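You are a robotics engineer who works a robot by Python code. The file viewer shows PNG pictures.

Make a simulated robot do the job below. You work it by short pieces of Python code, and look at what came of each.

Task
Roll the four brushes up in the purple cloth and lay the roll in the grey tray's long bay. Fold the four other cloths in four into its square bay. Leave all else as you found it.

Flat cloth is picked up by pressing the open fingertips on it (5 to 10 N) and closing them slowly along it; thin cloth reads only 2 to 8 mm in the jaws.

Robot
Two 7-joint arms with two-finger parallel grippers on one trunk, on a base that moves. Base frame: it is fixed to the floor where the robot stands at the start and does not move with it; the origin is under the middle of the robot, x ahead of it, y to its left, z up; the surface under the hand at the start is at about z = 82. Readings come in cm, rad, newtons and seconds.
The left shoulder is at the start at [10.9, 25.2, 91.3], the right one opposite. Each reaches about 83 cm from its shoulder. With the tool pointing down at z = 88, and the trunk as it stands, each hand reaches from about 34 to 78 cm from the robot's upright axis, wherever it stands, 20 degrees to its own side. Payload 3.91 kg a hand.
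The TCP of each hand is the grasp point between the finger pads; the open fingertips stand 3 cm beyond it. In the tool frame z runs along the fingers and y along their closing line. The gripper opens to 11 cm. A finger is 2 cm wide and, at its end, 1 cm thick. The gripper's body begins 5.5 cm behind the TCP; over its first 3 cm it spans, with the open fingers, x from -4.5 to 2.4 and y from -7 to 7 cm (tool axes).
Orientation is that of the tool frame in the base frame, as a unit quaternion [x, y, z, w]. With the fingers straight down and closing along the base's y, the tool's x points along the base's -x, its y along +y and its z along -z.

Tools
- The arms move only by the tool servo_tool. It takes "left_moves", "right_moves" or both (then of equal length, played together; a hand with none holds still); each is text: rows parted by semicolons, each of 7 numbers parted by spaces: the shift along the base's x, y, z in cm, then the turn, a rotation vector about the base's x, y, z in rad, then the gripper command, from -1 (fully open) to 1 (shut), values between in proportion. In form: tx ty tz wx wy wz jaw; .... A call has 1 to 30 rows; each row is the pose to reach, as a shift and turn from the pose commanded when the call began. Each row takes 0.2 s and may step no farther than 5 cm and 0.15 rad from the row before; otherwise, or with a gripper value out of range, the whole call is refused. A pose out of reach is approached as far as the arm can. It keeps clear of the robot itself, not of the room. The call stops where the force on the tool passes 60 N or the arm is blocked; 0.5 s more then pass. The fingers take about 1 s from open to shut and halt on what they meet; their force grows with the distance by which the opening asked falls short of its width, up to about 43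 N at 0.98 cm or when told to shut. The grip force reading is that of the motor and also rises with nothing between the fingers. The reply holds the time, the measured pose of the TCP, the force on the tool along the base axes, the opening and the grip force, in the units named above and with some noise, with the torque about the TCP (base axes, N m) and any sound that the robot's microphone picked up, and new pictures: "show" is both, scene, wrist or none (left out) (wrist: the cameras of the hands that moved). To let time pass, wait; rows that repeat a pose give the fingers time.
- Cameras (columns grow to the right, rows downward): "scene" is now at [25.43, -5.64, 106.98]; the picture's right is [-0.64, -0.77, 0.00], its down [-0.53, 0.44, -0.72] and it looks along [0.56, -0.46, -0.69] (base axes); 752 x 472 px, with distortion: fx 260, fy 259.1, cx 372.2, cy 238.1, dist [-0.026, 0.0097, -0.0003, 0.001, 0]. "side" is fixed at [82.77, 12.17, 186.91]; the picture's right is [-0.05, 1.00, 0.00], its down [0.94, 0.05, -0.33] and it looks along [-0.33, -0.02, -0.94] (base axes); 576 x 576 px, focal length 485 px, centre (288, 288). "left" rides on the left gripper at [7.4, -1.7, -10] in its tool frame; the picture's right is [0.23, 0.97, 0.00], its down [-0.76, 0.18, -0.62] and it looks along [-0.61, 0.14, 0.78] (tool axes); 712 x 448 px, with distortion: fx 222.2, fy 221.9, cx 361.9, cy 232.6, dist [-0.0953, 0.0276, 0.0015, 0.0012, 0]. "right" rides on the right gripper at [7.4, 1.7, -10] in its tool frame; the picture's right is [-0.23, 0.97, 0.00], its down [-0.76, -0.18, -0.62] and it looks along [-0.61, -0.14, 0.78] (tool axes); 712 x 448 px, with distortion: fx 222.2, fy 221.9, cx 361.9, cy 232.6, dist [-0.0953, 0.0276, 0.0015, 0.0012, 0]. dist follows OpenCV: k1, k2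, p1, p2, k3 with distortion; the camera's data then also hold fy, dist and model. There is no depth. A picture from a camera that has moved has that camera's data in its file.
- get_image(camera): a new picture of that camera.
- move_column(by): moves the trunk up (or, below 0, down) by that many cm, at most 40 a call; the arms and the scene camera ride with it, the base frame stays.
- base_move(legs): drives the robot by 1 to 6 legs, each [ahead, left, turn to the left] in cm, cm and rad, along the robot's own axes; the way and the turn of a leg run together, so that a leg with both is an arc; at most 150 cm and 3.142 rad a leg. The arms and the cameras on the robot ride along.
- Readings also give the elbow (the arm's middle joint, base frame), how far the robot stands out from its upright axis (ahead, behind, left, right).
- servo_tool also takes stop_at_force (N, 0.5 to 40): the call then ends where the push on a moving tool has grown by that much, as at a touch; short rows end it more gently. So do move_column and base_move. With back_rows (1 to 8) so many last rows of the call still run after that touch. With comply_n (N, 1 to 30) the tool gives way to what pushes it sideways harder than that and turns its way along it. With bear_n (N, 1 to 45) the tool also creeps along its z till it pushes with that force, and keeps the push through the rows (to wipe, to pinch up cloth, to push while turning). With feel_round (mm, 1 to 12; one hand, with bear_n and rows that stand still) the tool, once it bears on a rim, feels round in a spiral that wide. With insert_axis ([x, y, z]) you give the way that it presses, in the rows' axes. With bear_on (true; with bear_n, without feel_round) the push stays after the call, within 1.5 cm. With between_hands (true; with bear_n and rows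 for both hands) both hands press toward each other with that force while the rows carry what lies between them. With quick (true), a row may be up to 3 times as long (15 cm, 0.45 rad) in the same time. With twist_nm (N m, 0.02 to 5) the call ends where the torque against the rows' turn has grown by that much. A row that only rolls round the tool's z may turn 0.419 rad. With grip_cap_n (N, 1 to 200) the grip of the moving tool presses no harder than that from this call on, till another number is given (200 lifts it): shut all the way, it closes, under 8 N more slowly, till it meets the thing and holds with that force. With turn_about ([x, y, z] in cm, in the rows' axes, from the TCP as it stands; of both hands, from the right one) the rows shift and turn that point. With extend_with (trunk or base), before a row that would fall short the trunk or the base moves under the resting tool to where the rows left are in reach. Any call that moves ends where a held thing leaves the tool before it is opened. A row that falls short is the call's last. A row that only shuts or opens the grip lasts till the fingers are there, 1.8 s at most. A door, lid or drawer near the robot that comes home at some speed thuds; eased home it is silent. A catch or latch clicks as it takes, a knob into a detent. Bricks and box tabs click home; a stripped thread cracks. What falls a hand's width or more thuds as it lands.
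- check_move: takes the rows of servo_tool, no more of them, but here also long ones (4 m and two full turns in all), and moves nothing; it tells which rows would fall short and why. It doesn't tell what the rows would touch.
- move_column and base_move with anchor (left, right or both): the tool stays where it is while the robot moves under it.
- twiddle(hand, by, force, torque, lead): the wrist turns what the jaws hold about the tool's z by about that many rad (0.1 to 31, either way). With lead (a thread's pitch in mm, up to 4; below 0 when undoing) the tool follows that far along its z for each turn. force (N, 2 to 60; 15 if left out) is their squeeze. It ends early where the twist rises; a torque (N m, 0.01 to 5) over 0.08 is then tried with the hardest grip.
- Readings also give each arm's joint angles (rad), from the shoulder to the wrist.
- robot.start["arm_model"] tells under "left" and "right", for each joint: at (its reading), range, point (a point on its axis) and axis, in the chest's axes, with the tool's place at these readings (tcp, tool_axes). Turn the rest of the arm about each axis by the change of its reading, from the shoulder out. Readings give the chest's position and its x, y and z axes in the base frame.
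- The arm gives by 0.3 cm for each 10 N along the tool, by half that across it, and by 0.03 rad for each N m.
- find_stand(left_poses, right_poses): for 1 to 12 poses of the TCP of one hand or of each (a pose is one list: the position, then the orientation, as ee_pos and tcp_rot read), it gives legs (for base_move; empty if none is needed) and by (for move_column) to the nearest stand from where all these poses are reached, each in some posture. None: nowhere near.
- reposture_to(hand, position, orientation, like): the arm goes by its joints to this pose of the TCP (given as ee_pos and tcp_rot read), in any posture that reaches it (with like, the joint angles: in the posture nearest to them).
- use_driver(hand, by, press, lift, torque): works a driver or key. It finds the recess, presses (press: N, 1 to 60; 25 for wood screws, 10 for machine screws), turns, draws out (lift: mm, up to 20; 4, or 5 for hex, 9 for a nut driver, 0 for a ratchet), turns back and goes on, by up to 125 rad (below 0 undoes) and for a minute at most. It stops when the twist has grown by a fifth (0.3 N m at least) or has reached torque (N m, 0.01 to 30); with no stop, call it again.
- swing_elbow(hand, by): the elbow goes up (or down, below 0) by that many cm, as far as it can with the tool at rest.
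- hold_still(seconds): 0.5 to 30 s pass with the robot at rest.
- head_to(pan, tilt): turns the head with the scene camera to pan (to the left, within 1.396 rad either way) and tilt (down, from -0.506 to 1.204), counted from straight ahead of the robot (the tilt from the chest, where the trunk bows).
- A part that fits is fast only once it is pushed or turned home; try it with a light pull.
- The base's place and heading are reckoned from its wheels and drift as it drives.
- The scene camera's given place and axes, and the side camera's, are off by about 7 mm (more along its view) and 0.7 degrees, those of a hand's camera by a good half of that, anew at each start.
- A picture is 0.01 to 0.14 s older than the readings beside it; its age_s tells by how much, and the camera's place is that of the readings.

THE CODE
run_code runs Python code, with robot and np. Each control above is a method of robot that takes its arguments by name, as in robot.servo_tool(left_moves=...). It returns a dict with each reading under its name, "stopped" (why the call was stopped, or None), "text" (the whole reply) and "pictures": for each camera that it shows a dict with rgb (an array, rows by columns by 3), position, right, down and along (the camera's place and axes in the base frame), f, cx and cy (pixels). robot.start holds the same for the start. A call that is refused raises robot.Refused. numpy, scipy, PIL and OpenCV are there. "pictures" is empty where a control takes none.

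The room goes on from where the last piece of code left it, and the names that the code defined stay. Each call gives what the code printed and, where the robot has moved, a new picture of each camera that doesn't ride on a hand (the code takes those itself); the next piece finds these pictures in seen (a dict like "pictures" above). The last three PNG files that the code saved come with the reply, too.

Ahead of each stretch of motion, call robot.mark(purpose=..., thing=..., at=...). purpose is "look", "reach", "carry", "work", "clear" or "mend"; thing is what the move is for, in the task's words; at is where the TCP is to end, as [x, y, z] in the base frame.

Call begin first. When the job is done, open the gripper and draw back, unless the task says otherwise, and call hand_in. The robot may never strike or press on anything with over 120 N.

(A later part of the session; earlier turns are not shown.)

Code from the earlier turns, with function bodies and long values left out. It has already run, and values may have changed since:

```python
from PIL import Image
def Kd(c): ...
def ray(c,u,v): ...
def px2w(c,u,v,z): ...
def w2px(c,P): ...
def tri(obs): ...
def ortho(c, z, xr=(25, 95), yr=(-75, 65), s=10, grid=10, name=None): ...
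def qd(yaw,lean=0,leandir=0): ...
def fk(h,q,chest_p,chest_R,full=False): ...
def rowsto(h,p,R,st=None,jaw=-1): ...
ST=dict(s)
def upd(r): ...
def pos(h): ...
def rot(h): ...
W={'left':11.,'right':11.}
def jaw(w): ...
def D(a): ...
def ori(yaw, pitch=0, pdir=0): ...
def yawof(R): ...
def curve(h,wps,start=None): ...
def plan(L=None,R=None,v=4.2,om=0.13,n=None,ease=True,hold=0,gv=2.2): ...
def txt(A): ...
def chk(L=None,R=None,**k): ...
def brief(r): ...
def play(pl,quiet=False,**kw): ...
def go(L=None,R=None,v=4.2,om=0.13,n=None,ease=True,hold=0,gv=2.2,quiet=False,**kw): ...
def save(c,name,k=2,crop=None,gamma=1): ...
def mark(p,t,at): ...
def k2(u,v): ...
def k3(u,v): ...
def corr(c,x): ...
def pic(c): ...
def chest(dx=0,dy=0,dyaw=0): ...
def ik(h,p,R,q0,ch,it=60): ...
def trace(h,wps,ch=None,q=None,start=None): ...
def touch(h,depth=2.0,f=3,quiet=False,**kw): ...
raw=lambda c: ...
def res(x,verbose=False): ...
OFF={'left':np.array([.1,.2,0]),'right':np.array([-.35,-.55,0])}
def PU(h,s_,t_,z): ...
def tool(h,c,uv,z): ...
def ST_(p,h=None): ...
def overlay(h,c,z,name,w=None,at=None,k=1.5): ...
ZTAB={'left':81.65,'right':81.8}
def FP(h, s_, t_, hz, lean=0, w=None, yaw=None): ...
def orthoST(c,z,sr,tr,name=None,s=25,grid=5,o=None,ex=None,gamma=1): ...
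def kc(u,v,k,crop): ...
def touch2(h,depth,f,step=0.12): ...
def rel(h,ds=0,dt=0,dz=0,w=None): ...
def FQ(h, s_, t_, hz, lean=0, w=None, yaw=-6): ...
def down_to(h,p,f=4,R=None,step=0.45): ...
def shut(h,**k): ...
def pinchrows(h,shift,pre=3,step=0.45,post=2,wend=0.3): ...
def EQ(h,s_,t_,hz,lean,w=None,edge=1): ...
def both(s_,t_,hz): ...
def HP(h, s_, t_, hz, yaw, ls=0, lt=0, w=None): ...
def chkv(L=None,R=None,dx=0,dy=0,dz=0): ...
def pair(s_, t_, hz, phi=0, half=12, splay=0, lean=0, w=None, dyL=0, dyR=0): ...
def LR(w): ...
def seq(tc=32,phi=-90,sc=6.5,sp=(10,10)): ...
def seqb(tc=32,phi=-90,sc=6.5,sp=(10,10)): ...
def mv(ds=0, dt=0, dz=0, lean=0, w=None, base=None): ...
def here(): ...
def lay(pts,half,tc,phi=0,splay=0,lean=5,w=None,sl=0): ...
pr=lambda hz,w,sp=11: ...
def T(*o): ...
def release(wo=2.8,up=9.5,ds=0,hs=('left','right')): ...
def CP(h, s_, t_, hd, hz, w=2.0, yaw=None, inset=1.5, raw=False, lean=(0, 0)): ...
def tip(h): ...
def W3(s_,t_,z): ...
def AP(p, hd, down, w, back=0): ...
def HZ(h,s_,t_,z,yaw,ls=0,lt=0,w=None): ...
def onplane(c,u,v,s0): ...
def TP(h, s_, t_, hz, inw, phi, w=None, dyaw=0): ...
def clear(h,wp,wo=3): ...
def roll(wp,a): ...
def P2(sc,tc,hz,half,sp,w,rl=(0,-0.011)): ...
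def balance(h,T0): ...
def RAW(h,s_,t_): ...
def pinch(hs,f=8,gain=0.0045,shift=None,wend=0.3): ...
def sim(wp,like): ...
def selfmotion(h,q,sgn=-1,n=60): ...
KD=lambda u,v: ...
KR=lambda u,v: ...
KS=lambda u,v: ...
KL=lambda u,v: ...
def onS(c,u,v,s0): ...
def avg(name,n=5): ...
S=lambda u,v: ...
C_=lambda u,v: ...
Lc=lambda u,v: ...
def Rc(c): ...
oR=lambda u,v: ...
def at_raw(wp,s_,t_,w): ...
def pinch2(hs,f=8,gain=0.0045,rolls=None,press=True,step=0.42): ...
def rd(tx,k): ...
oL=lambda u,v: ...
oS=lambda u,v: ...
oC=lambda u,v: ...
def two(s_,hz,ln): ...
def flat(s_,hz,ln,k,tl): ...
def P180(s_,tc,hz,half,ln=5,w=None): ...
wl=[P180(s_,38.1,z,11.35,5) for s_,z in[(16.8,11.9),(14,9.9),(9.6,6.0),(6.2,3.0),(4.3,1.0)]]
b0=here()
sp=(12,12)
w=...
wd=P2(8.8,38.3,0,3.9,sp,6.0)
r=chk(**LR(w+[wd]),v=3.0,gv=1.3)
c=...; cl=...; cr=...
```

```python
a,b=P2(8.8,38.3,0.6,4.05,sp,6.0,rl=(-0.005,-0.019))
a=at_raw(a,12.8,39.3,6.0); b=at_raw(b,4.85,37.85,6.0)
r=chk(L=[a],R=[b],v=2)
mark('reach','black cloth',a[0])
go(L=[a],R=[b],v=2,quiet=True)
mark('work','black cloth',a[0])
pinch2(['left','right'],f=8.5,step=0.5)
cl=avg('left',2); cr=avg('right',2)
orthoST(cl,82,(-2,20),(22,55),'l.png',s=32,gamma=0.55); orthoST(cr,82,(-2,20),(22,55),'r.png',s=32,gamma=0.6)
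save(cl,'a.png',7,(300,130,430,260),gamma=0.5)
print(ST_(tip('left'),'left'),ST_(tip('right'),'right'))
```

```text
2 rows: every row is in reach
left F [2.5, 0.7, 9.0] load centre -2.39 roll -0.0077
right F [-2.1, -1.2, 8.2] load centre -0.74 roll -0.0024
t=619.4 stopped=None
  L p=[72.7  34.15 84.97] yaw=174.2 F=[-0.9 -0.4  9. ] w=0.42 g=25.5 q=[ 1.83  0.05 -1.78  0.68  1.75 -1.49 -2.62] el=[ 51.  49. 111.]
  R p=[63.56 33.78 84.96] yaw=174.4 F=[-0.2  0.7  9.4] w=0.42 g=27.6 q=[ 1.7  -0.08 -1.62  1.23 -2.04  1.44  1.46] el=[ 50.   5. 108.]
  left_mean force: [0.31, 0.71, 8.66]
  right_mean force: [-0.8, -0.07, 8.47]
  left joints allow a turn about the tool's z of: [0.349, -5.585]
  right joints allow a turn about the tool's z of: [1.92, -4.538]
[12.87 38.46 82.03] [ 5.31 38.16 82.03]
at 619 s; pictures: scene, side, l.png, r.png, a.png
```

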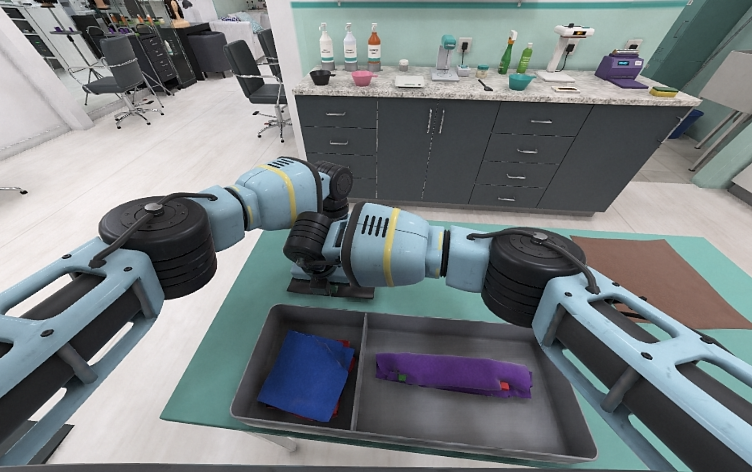

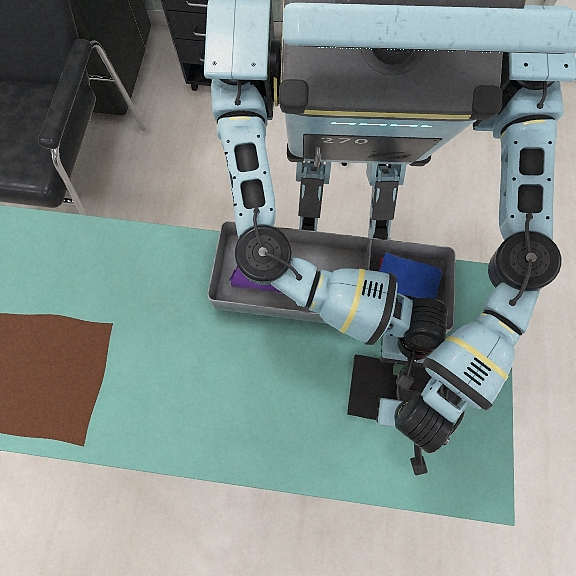

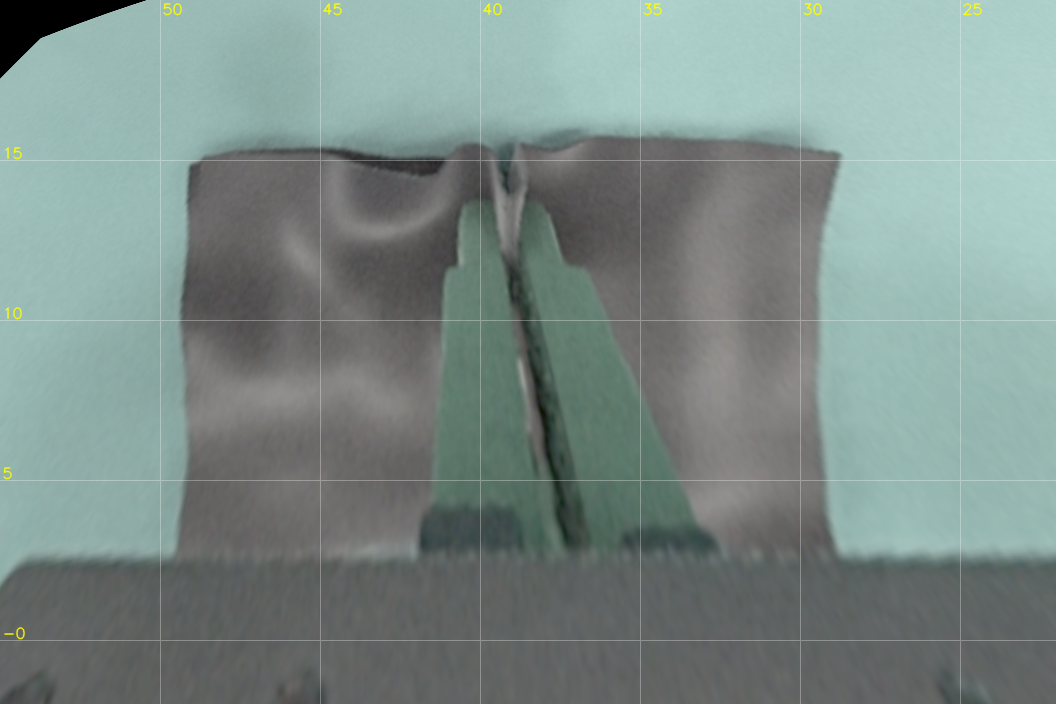

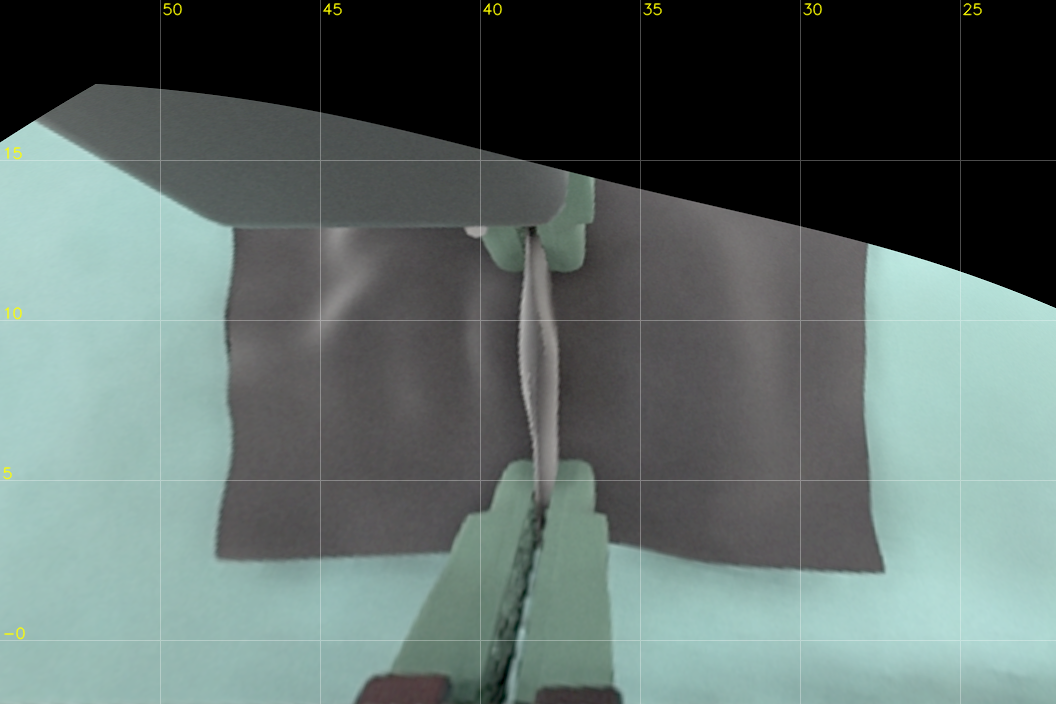

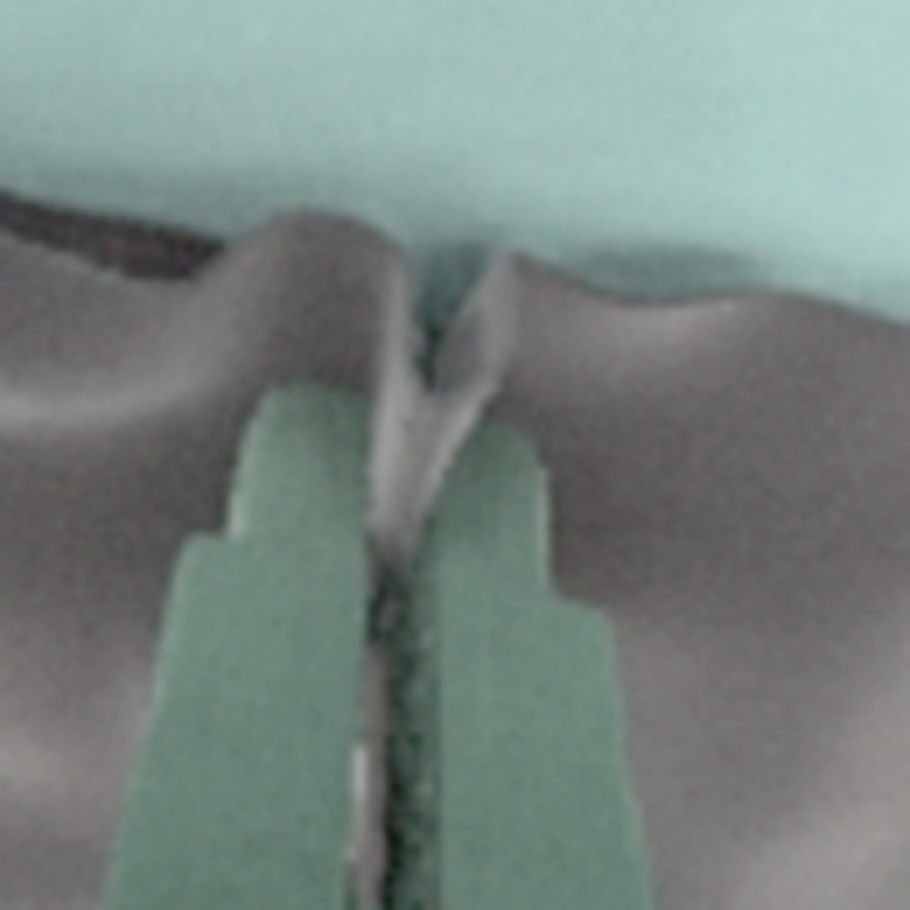

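```python
sp=(12.3,12.2)
w=[pair(9.0,38.3,5,-91,3.75,(12,12)),pair(8.6,38.3,11,-86,3.72,(12,12)),pair(6.3,38.1,12.8,-45,3.62,sp),pair(3,37.8,12.6,0,3.53,sp,2)]
BAY3=[(1,12.0),(-3,11.0),(-9,9.4),(-13,7.8),(-15.4,5.7),(-16.5,3.7)]
w2=[pair(s_,37.8,z,0,3.55,sp,2) for s_,z in BAY3]
r=chk(**LR(w+w2),v=2.8)
if 'every row' in r['text']:
    mark('work','black cloth',w[-1][0][0])
    go(**LR(w),v=2.8,om=0.12)
    cl=pic('left'); cr=pic('right'); cs=avg('scene',2); c=pic('side')
    a=Image.fromarray((255*(cl['rgb'][70:270,270:440]/255.)**0.55).astype('uint8')).resize((680,800),Image.LANCZOS)
    b=Image.fromarray((255*(cr['rgb'][50:250,270:440]/255.)**0.6).astype('uint8')).resize((680,800),Image.LANCZOS)
    im=Image.new('RGB',(1360,800)); im.paste(a,(0,0)); im.paste(b,(680,0)); im.save('l.png')
    save(cs,'s.png',7,(270,230,410,330),gamma=0.45)
    orthoST(c,85,(-10,15),(25,55),'a.png',s=28,gamma=0.55)
```

```text
26 rows: every row is in reach
t=623.5 stopped=None
  L p=[62.52 38.77 96.73] yaw=-96.6 F=[0.2 0.4 0.3] w=0.42 g=24.8 q=[ 2.1   0.67 -1.78  1.78  1.74 -1.22 -0.62] el=[ 46.  69. 120.]
  R p=[61.43 29.36 96.9 ] yaw=-95.8 F=[-0.6 -0.1  0.3] w=0.38 g=26.2 q=[ 1.86  0.2  -1.47  1.57 -1.7   1.44 -0.1 ] el=[ 51.  -4. 114.]
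  left joints allow a turn about the tool's z of: [2.269, -3.665]
  right joints allow a turn about the tool's z of: [3.142, -2.793]
at 624 s; pictures: scene, side, l.png, s.png, a.png
```

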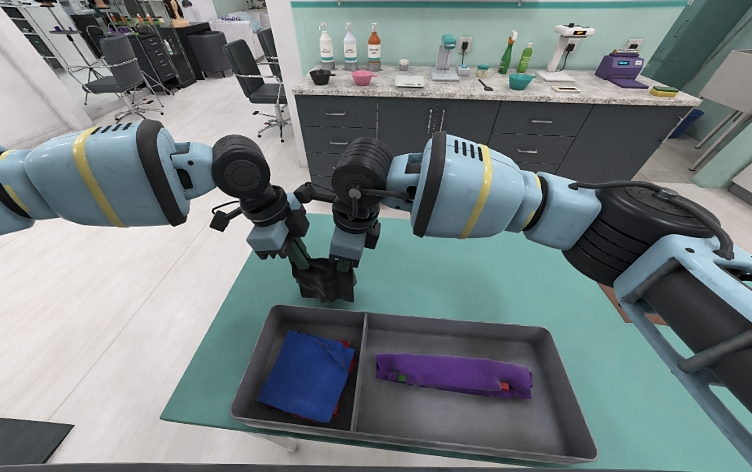

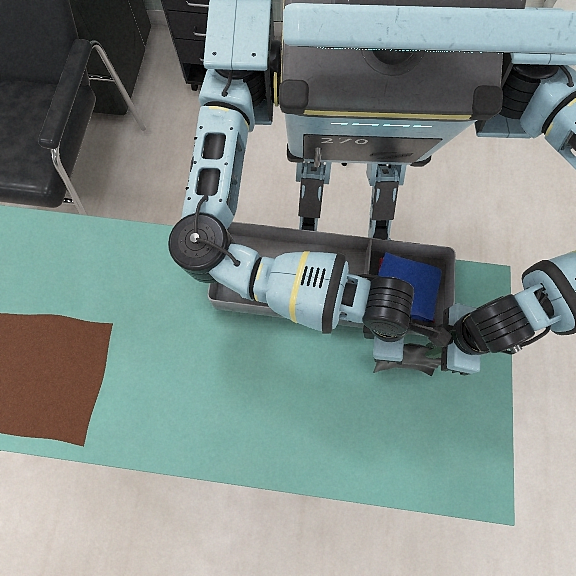

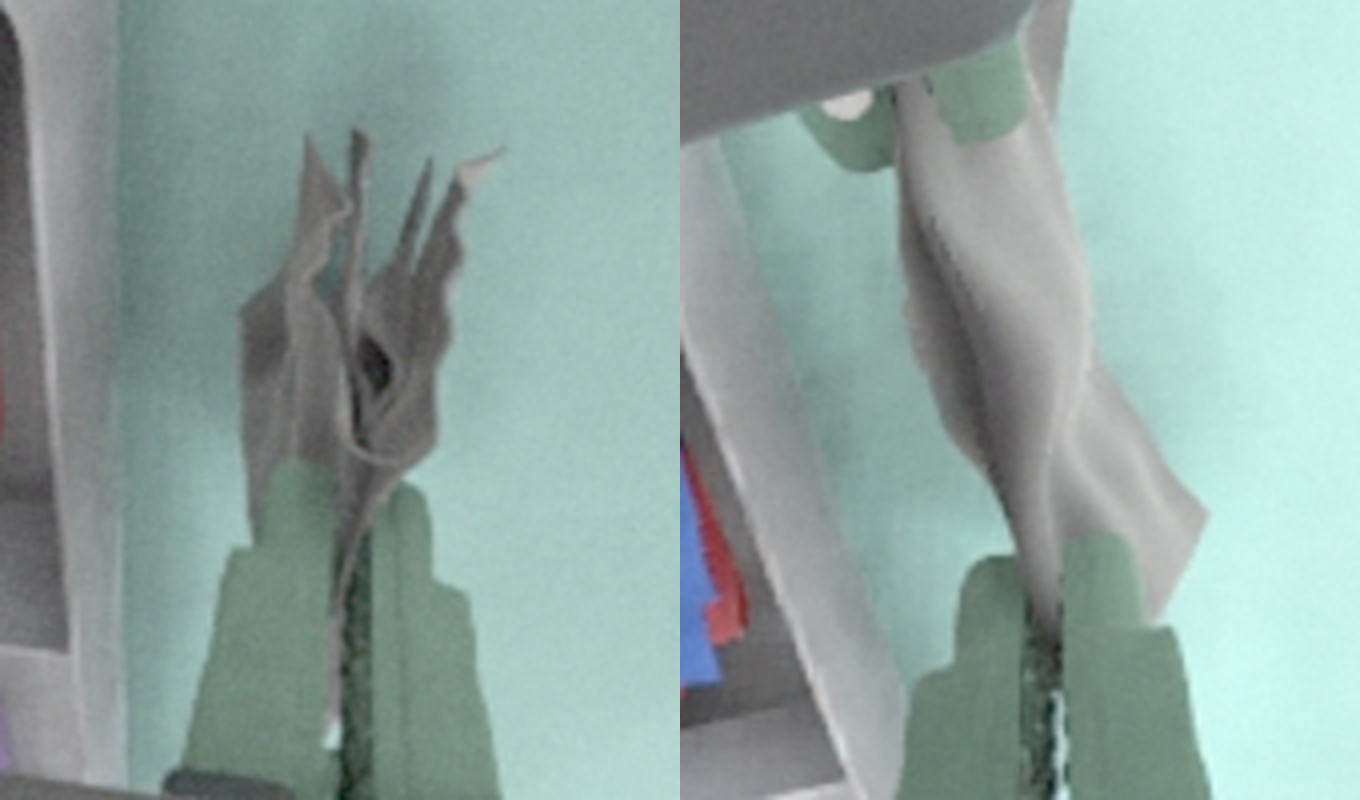

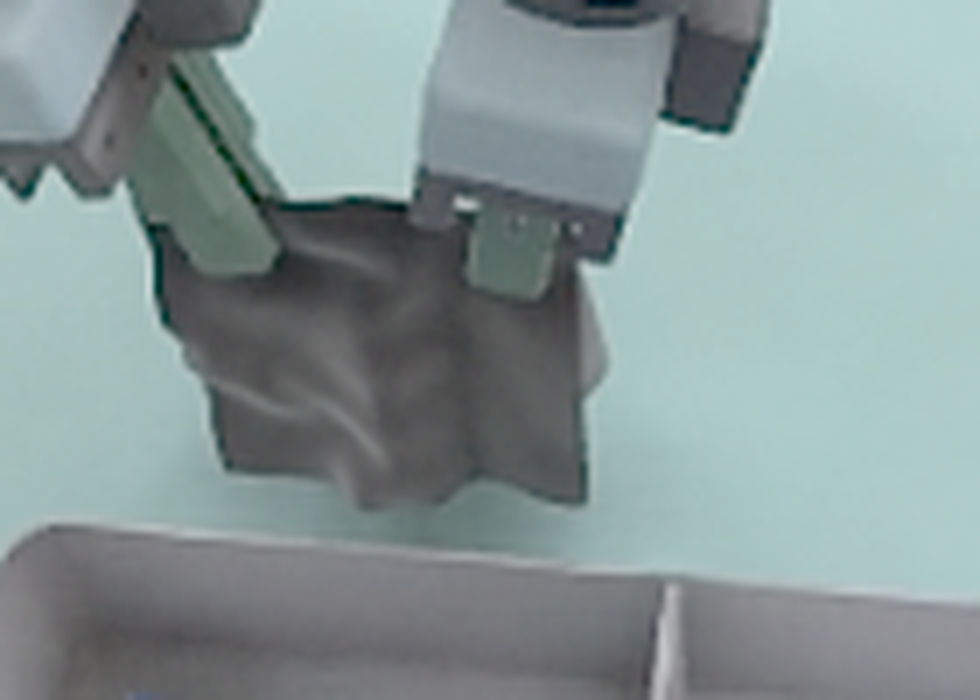

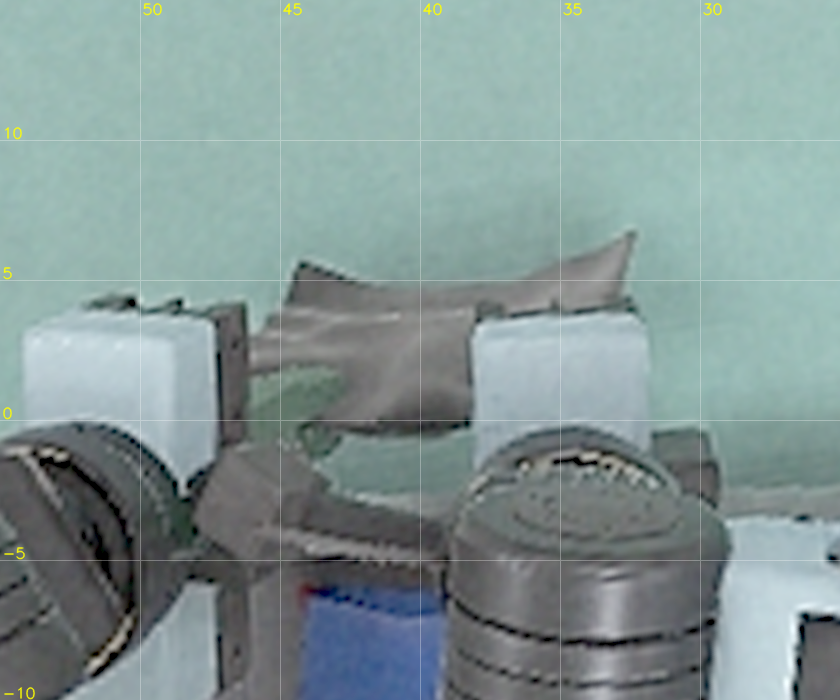

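```python
print([ (clear('left',a,1),clear('right',b,1)) for a,b in w2])
print({k:ST[k] for k in ST if 'open' in k or 'width' in k or 'force' in k})
print(chk(**LR(w2)))
```

```text
[(np.float64(7.36), np.float64(7.51)), (np.float64(6.4), np.float64(6.55)), (np.float64(5.72), np.float64(5.81)), (np.float64(5.11), np.float64(4.6)), (np.float64(4.12), np.float64(3.51)), (np.float64(2.88), np.float64(2.89))]
{'left_wrist_force': [0.2, 0.4, 0.3], 'left_grip_width': 0.42, 'left_grasp_force': 24.8, 'right_wrist_force': [-0.6, -0.1, 0.3], 'right_grip_width': 0.38, 'right_grasp_force': 26.2, 'left_mean force': [0.31, 0.71, 8.66], 'right_mean force': [-0.8, -0.07, 8.47]}
7 rows: every row is in reach
{'stopped': None, 'text': 'every row is in reach', 'every row is in reach': '', 'pictures': {}}
at 624 s; pictures: scene, side
```

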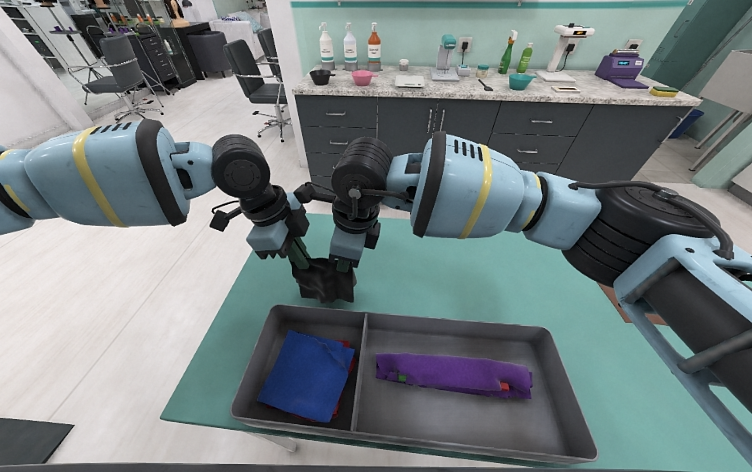

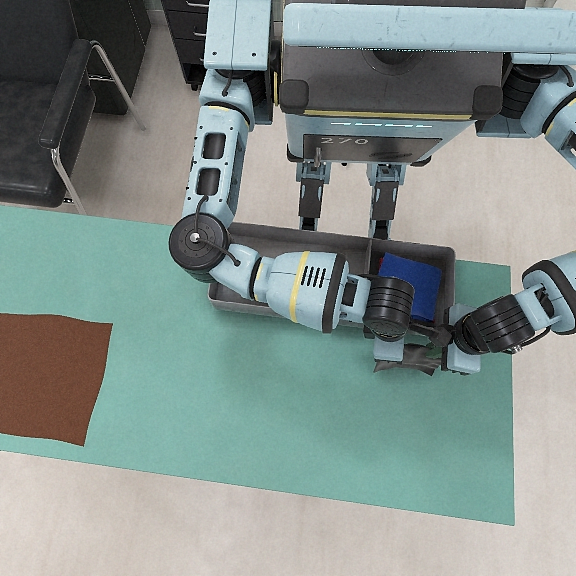

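```python
mark('carry','black cloth',w2[-1][0][0]); r=go(**LR(w2),v=1.8)
c=avg('left',3); save(c,'l.png',2); c=avg('right',3); save(c,'r.png',2)
c=avg('scene',3); save(c,'s.png',4,(200,250,420,450))
```

```text
t=627.0 stopped=None
  L p=[43.13 40.86 88.28] yaw=-96.1 F=[-0.1 -0.3  0.1] w=0.42 g=25.7 q=[ 1.97  0.9  -1.98  2.45  1.21 -1.1  -0.07] el=[ 41.  75. 116.]
  R p=[41.85 31.45 88.38] yaw=-95.5 F=[-0.6  0.   0.7] w=0.38 g=26.2 q=[ 1.7   0.14 -1.68  2.1  -2.02  1.42  0.51] el=[ 50.  -2. 108.]
  left joints allow a turn about the tool's z of: [3.142, -3.142]
  right joints allow a turn about the tool's z of: [2.967, -3.665]
at 627 s; pictures: scene, side, l.png, r.png, s.png
```

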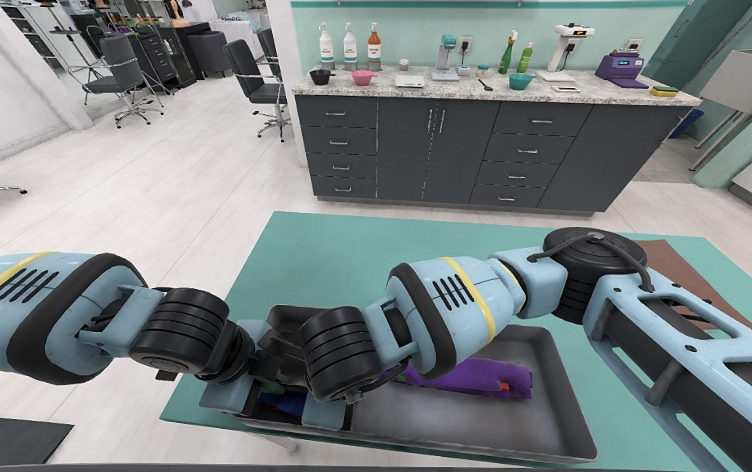

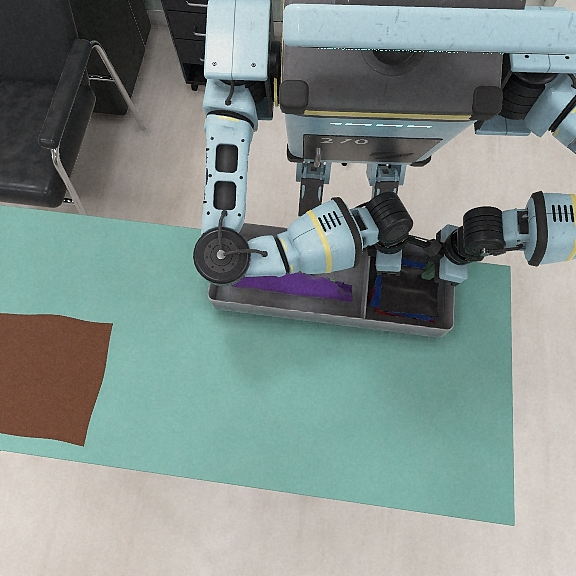

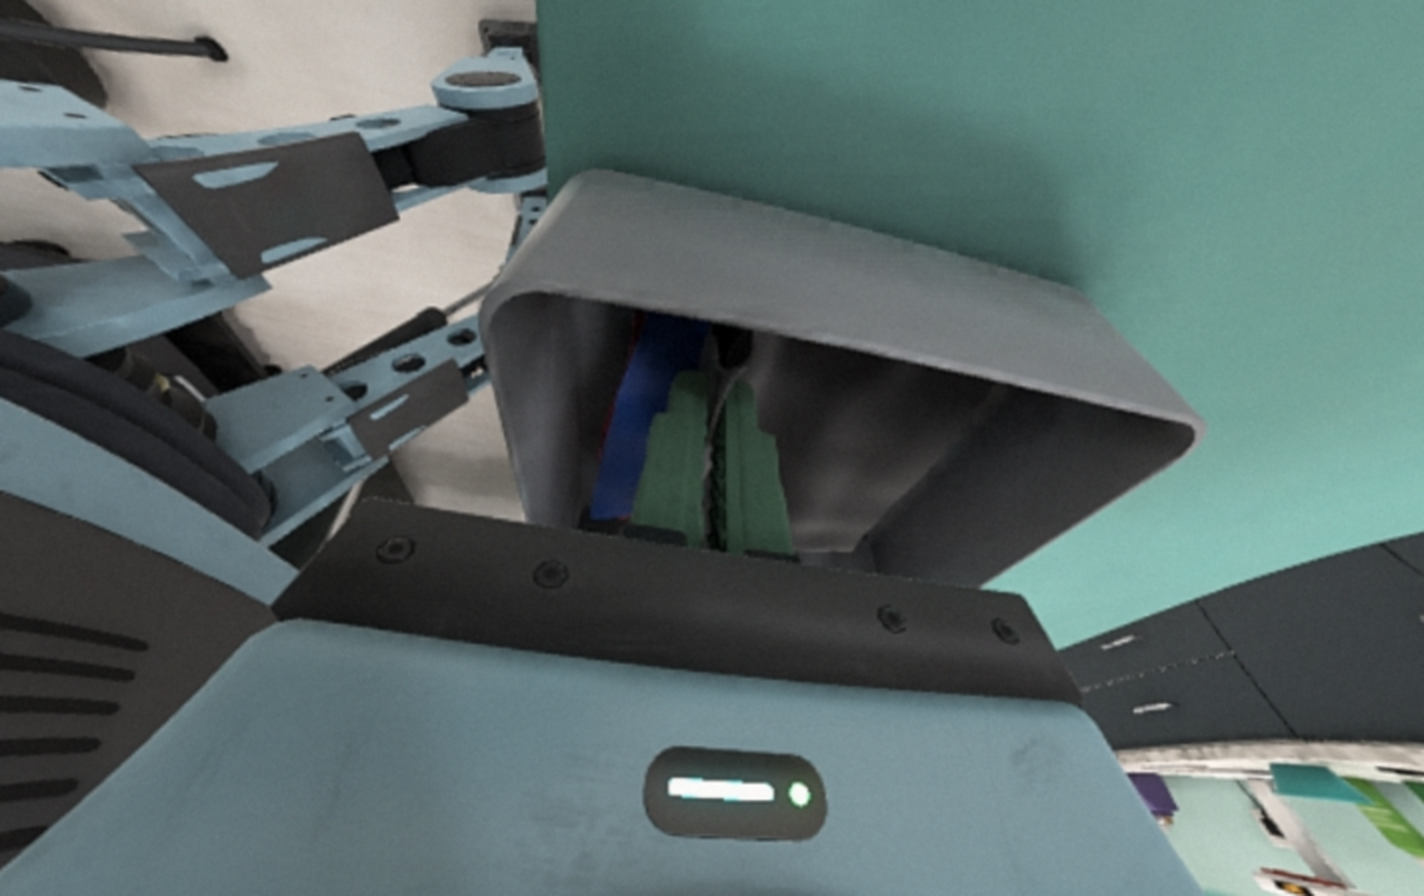

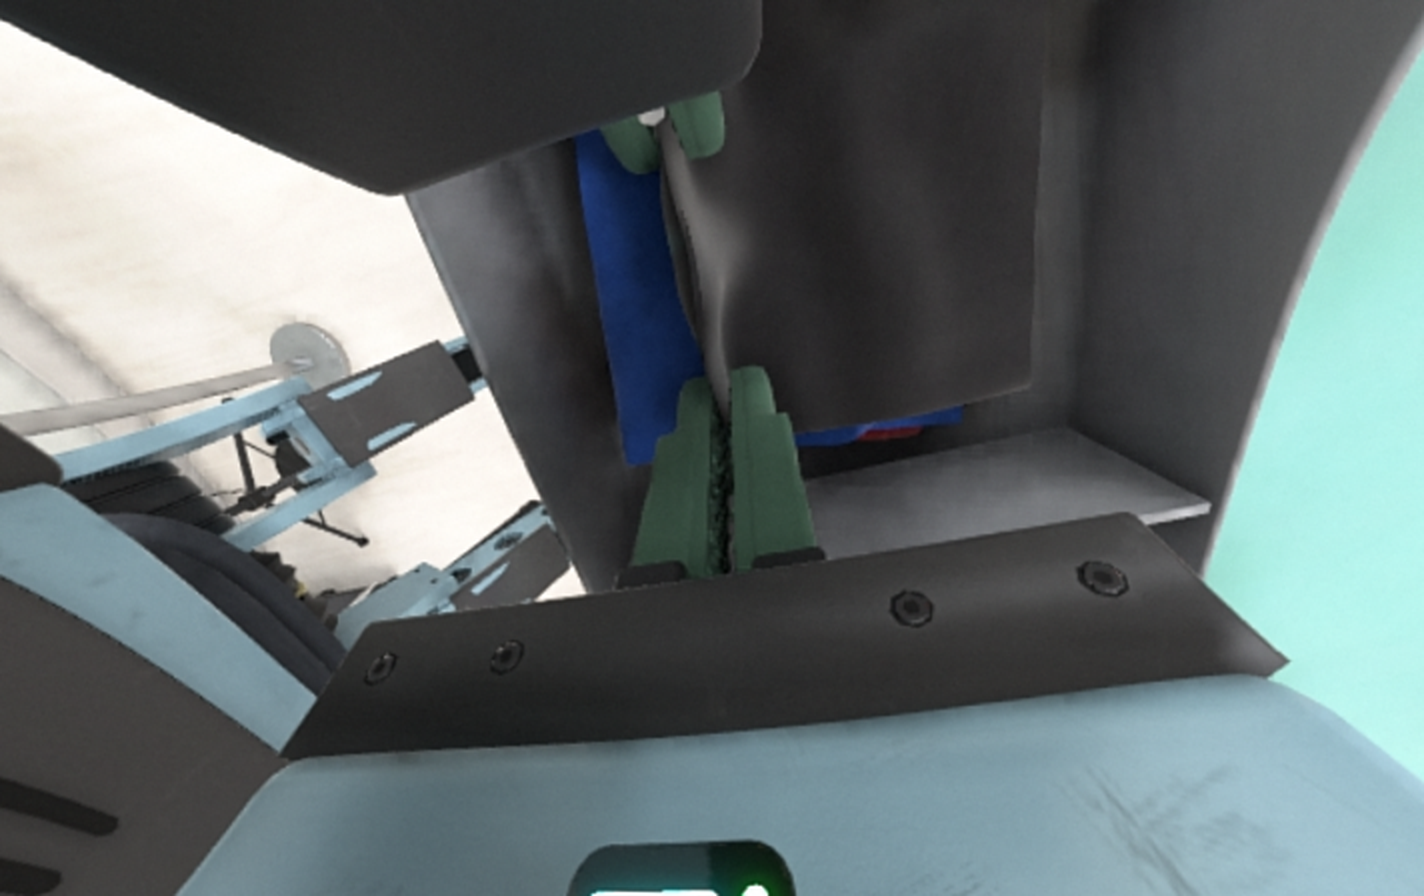

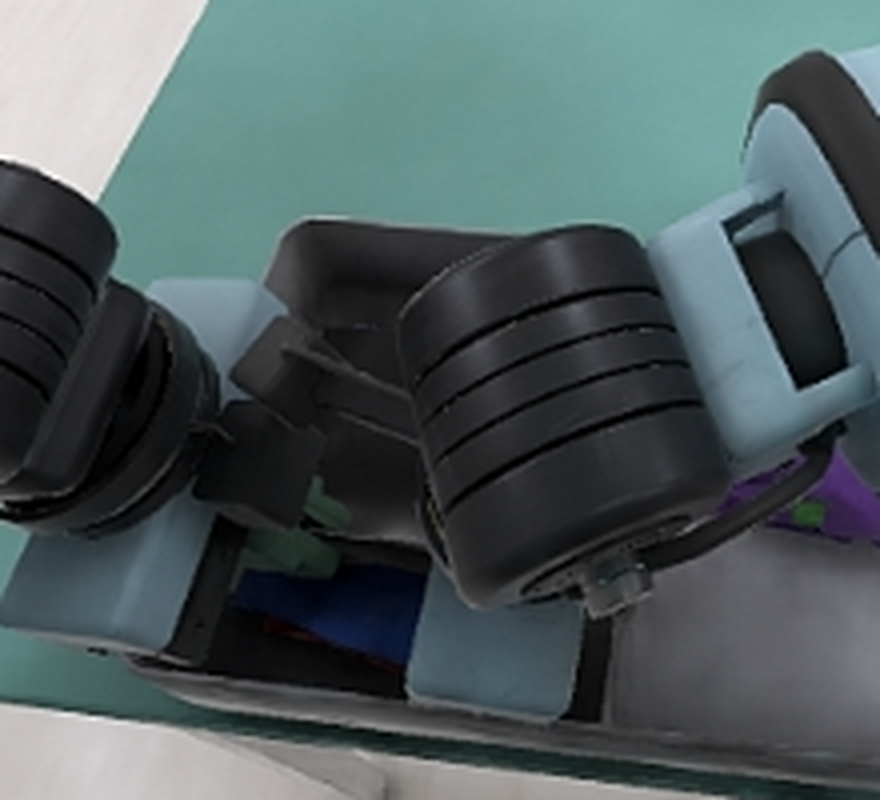

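```python
b0=here()
w=[mv(0,0,0,0,1.4,b0),mv(-0.5,0,0.1,-1.5,1.4,b0),mv(-2.1,0,0.5,-6,1.4,b0),mv(-2.0,0,3.3,-6,1.5,b0)]
w3=[mv(-0.5,0,7.5,-4,2.2,b0),mv(4,0,11,0,3.3,b0)]
print([(clear('left',a,1.5),clear('right',b,1.5)) for a,b in w+w3])
print(chk(**LR(w+w3)))
```

```text
[(np.float64(2.59), np.float64(2.56)), (np.float64(2.18), np.float64(2.14)), (np.float64(0.77), np.float64(0.74)), (np.float64(2.59), np.float64(2.67)), (np.float64(6.95), np.float64(7.03)), (np.float64(10.71), np.float64(10.53))]
6 rows: every row is in reach
{'stopped': None, 'text': 'every row is in reach', 'every row is in reach': '', 'pictures': {}}
at 627 s; pictures: scene, side
```

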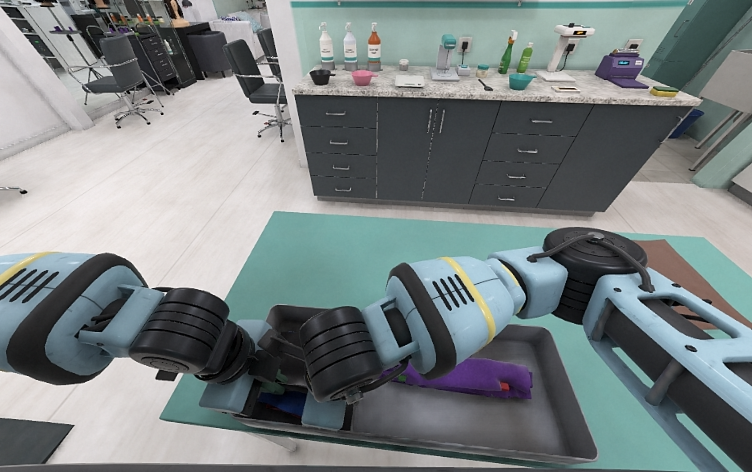

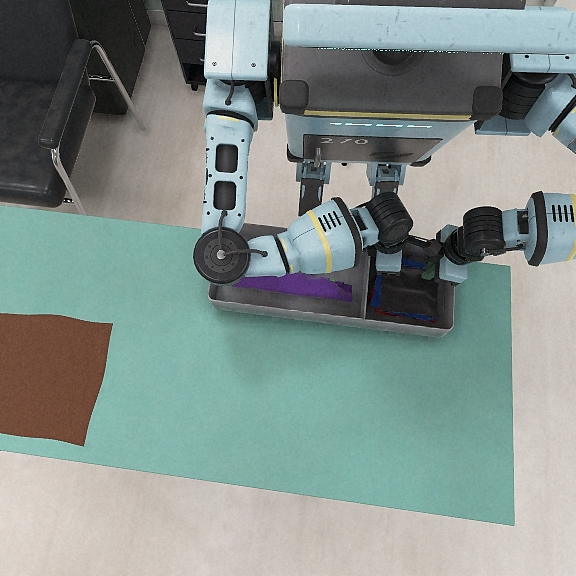

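```python
mark('clear','black cloth',w3[0][0][0])
r=go(**LR(w+[w3[0]]),v=1.4,ease=False)
c=avg('left',3); save(c,'l.png',2,gamma=0.7); c=avg('right',3); save(c,'r.png',2,gamma=0.7)
c=avg('side',3); save(c,'s.png',6,(340,220,480,350),gamma=0.7)
```

```text
t=629.1 stopped=None
  L p=[42.92 40.94 95.83] yaw=-95.1 F=[0.2 0.  0. ] w=2.20 g=0.1 q=[ 2.14  0.93 -1.85  2.48  1.58 -1.19 -0.14] el=[ 40.  75. 120.]
  R p=[41.63 31.52 95.92] yaw=-96.4 F=[-0.7 -0.1  0.5] w=2.17 g=0.1 q=[ 1.79  0.14 -1.51  2.12 -1.78  1.5   0.51] el=[ 51.  -2. 111.]
  left joints allow a turn about the tool's z of: [2.793, -3.142]
  right joints allow a turn about the tool's z of: [2.618, -3.491]
at 629 s; pictures: scene, side, l.png, r.png, s.png
```

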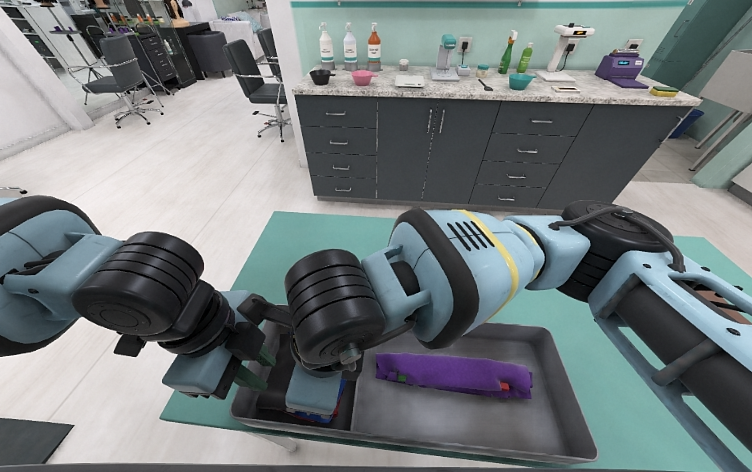

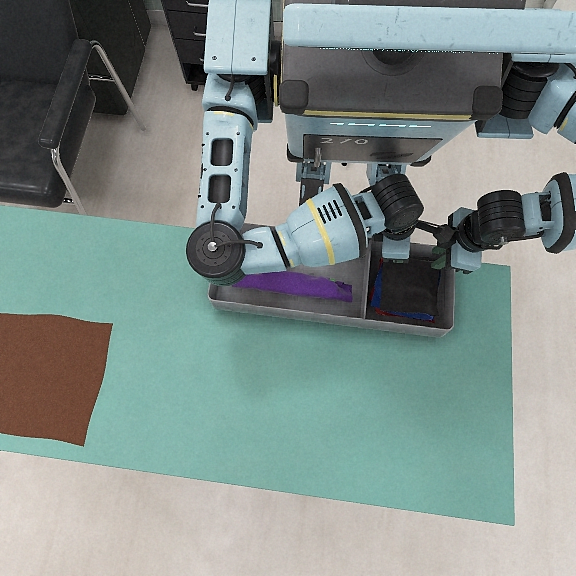

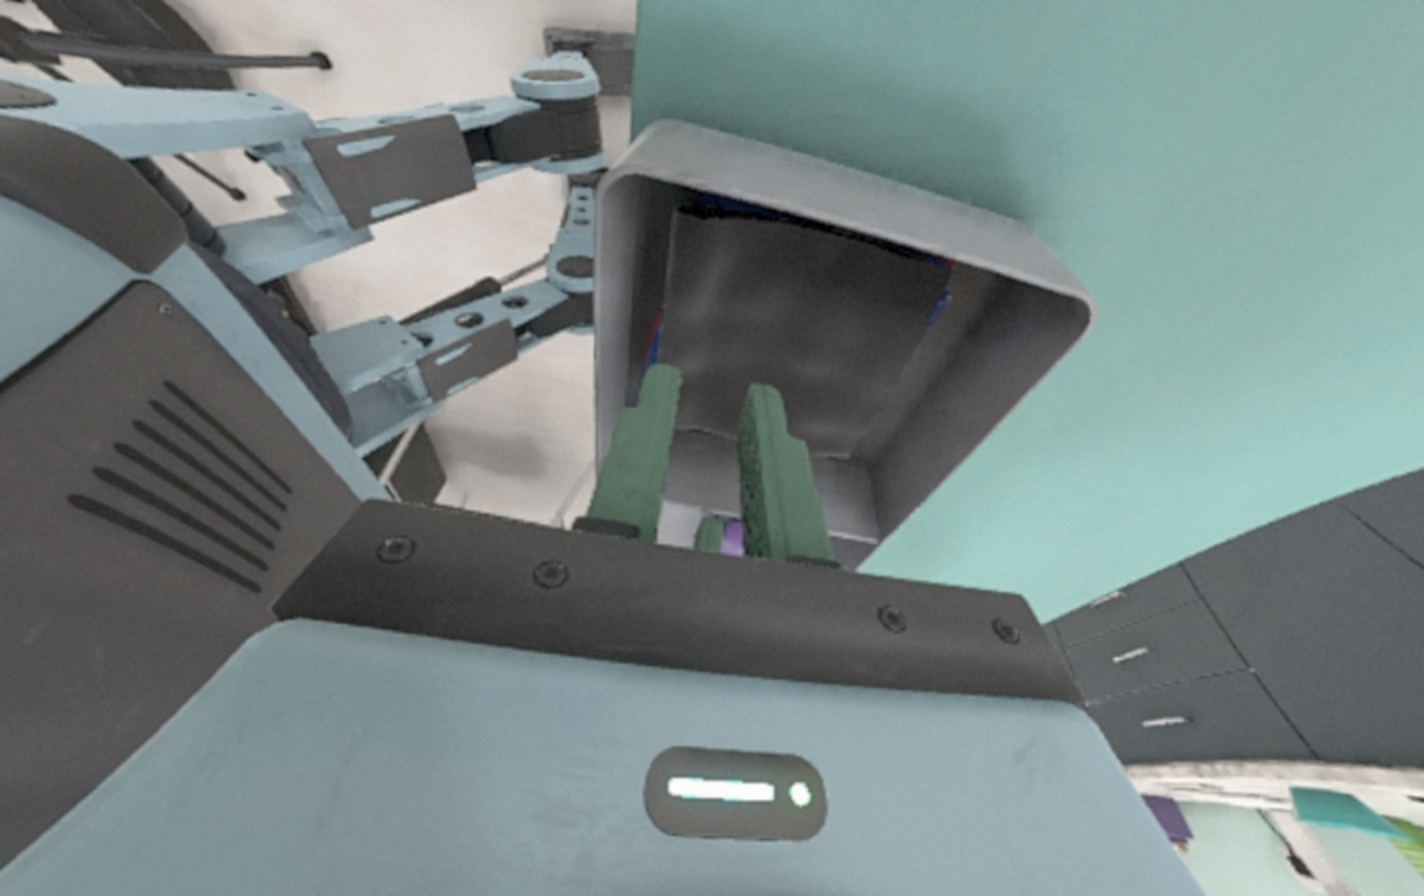

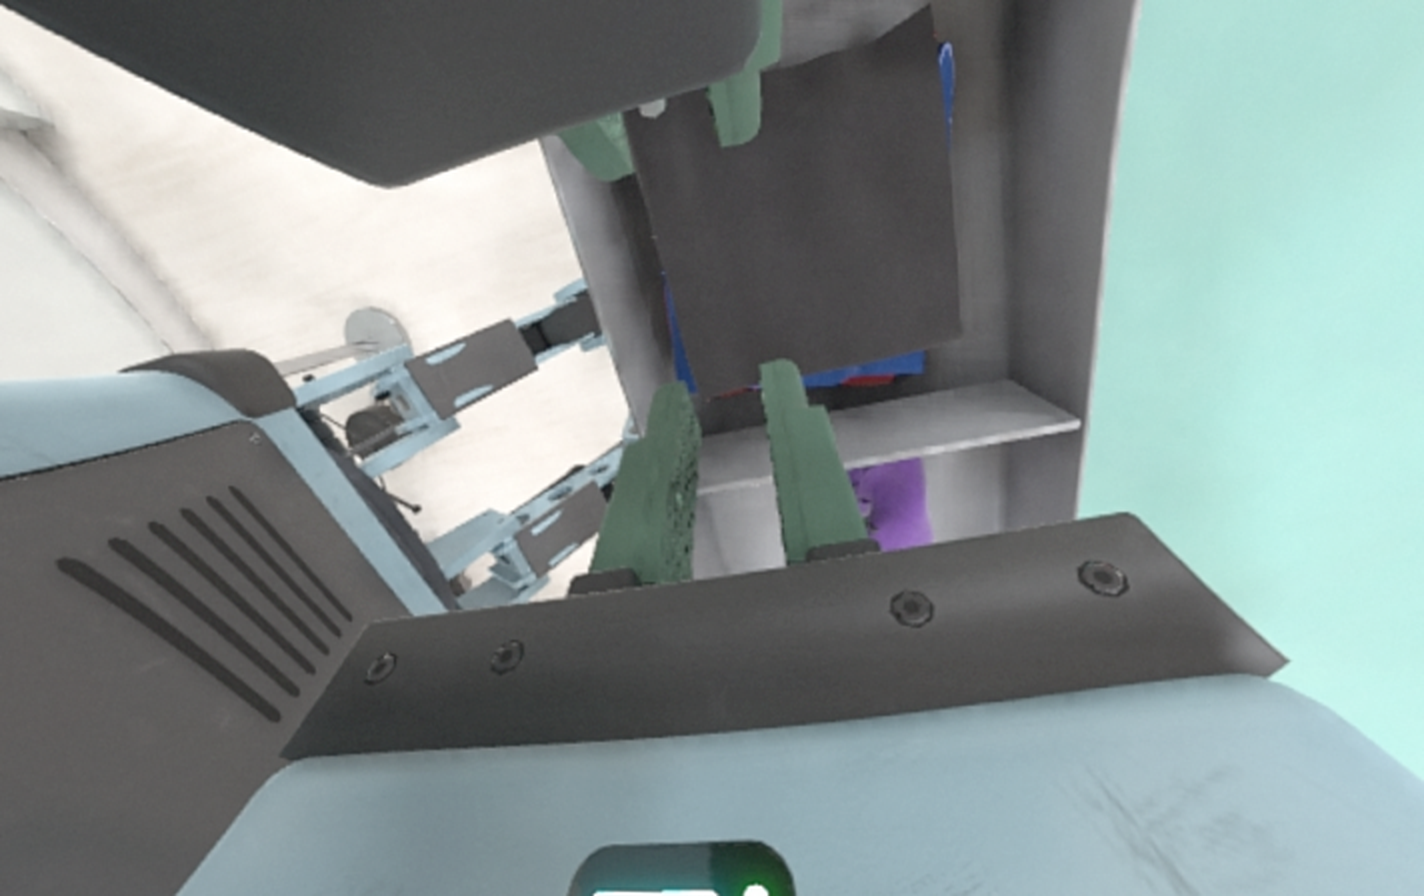

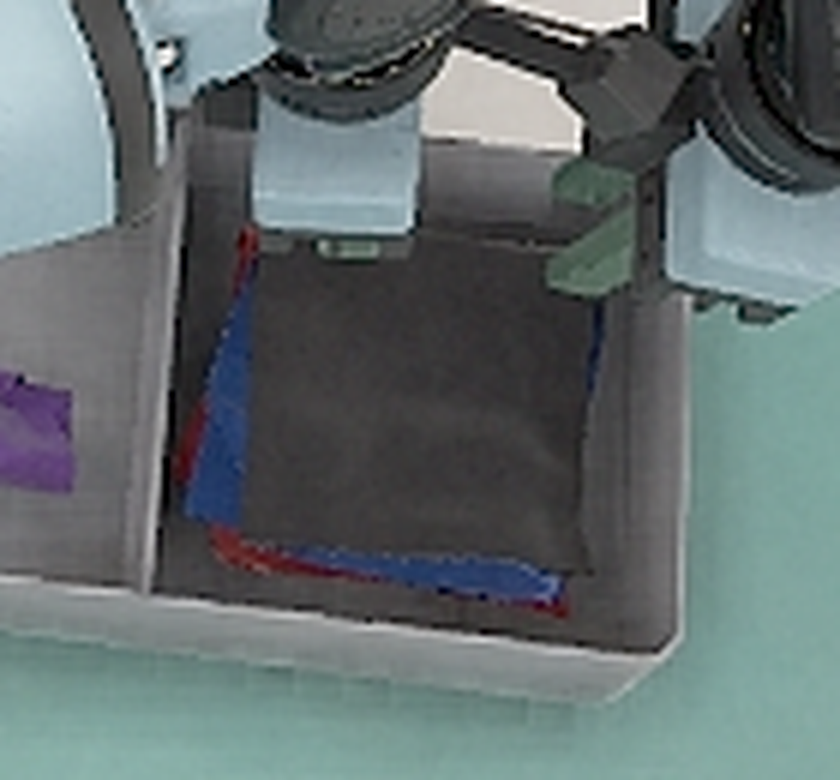

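```python
print(OFF,ZTAB,W)
print({k:v for k,v in ST.items() if 'base' in k or 'stand' in k or 'out' in k})
c=avg('side',4); orthoST(c,81.9,(-2,36),(-60,-18),'o.png',s=22)
```

```text
{'left': array([-0.02,  0.81,  0.  ]), 'right': array([-0.37, -0.21, -0.  ])} {'left': 81.65, 'right': 81.8} {'left': 2.2, 'right': 2.2}
{'stands out': [45.0, 28.0, 57.0, 33.0], "left joints allow a turn about the tool's z of": [2.793, -3.142], "right joints allow a turn about the tool's z of": [2.618, -3.491]}
at 629 s; pictures: o.png
```

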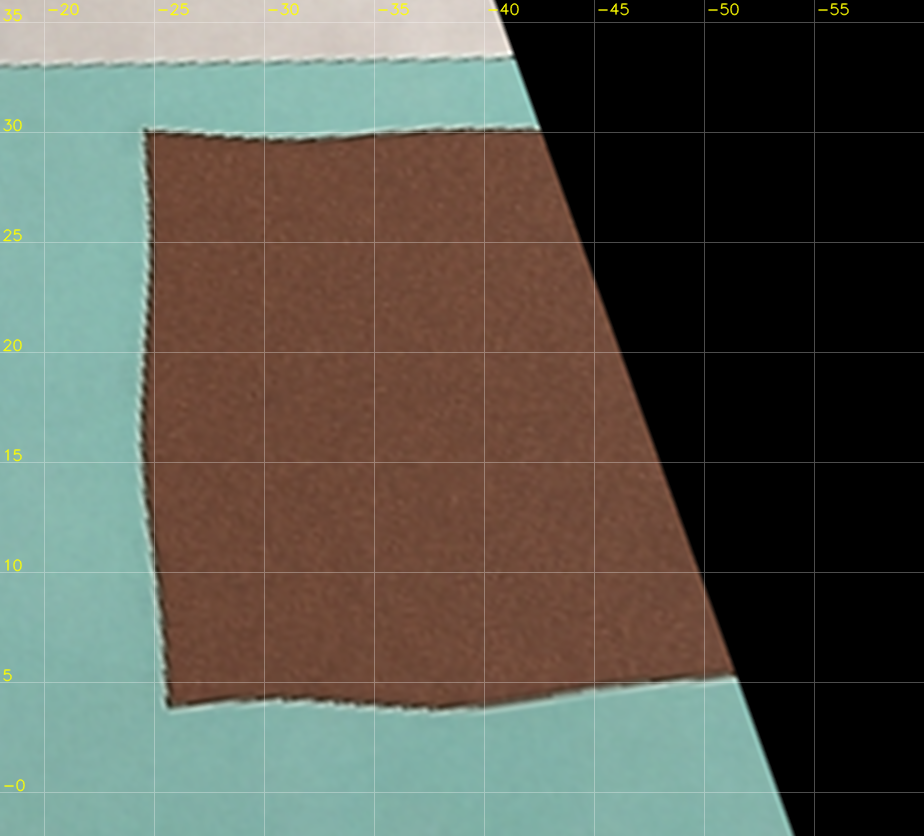

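```python
def BR(hz,w=3.3,sL=17.5,tL=-25.75,sR=18.8,tR=-49.6): 
    return HP('left',sL,tL,hz,-93.3,0,0,w),HP('right',sR,tR,hz,-93.3,0,0,w)
for dx in (0,3,4.5):
    ws=[BR(10),BR(3),BR(0),BR(14)]
    chkv([a for a,b in ws],[b for a,b in ws],dx,-48.5,0)
print([k for k in ST])
```

```text
(0, -48.5, 0) every row is in reach
(3, -48.5, 0) every row is in reach
(4.5, -48.5, 0) every row is in reach
['stopped', 'text', 'time', 'left_ee_pos', 'left_tcp_rot', 'left_wrist_force', 'left_torque', 'left_grip_width', 'left_grasp_force', 'left_joint angles', 'left_elbow', 'right_ee_pos', 'right_tcp_rot', 'right_wrist_force', 'right_torque', 'right_grip_width', 'right_grasp_force', 'right_joint angles', 'right_elbow', 'trunk travel left (down, up)', 'robot x, y, heading', 'stands out', 'chest position', 'chest axes', 'head pan, tilt', 'pictures', 'arm_model', "left joints allow a turn about the tool's z of", "right joints allow a turn about the tool's z of", 'stopped in row 7 (left hand)', 'stopped in row 5 (right hand)', 'left_mean force', 'right_mean force', 'stopped in row 5 (left hand)', 'stopped in row 4 (right hand)', 'stopped in row 8 (right hand)', 'stopped in row 4 (left hand)', 'stopped in row 6 (left hand)', 'stopped in row 2 (right hand)']
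at 629 s; pictures: scene, side
```

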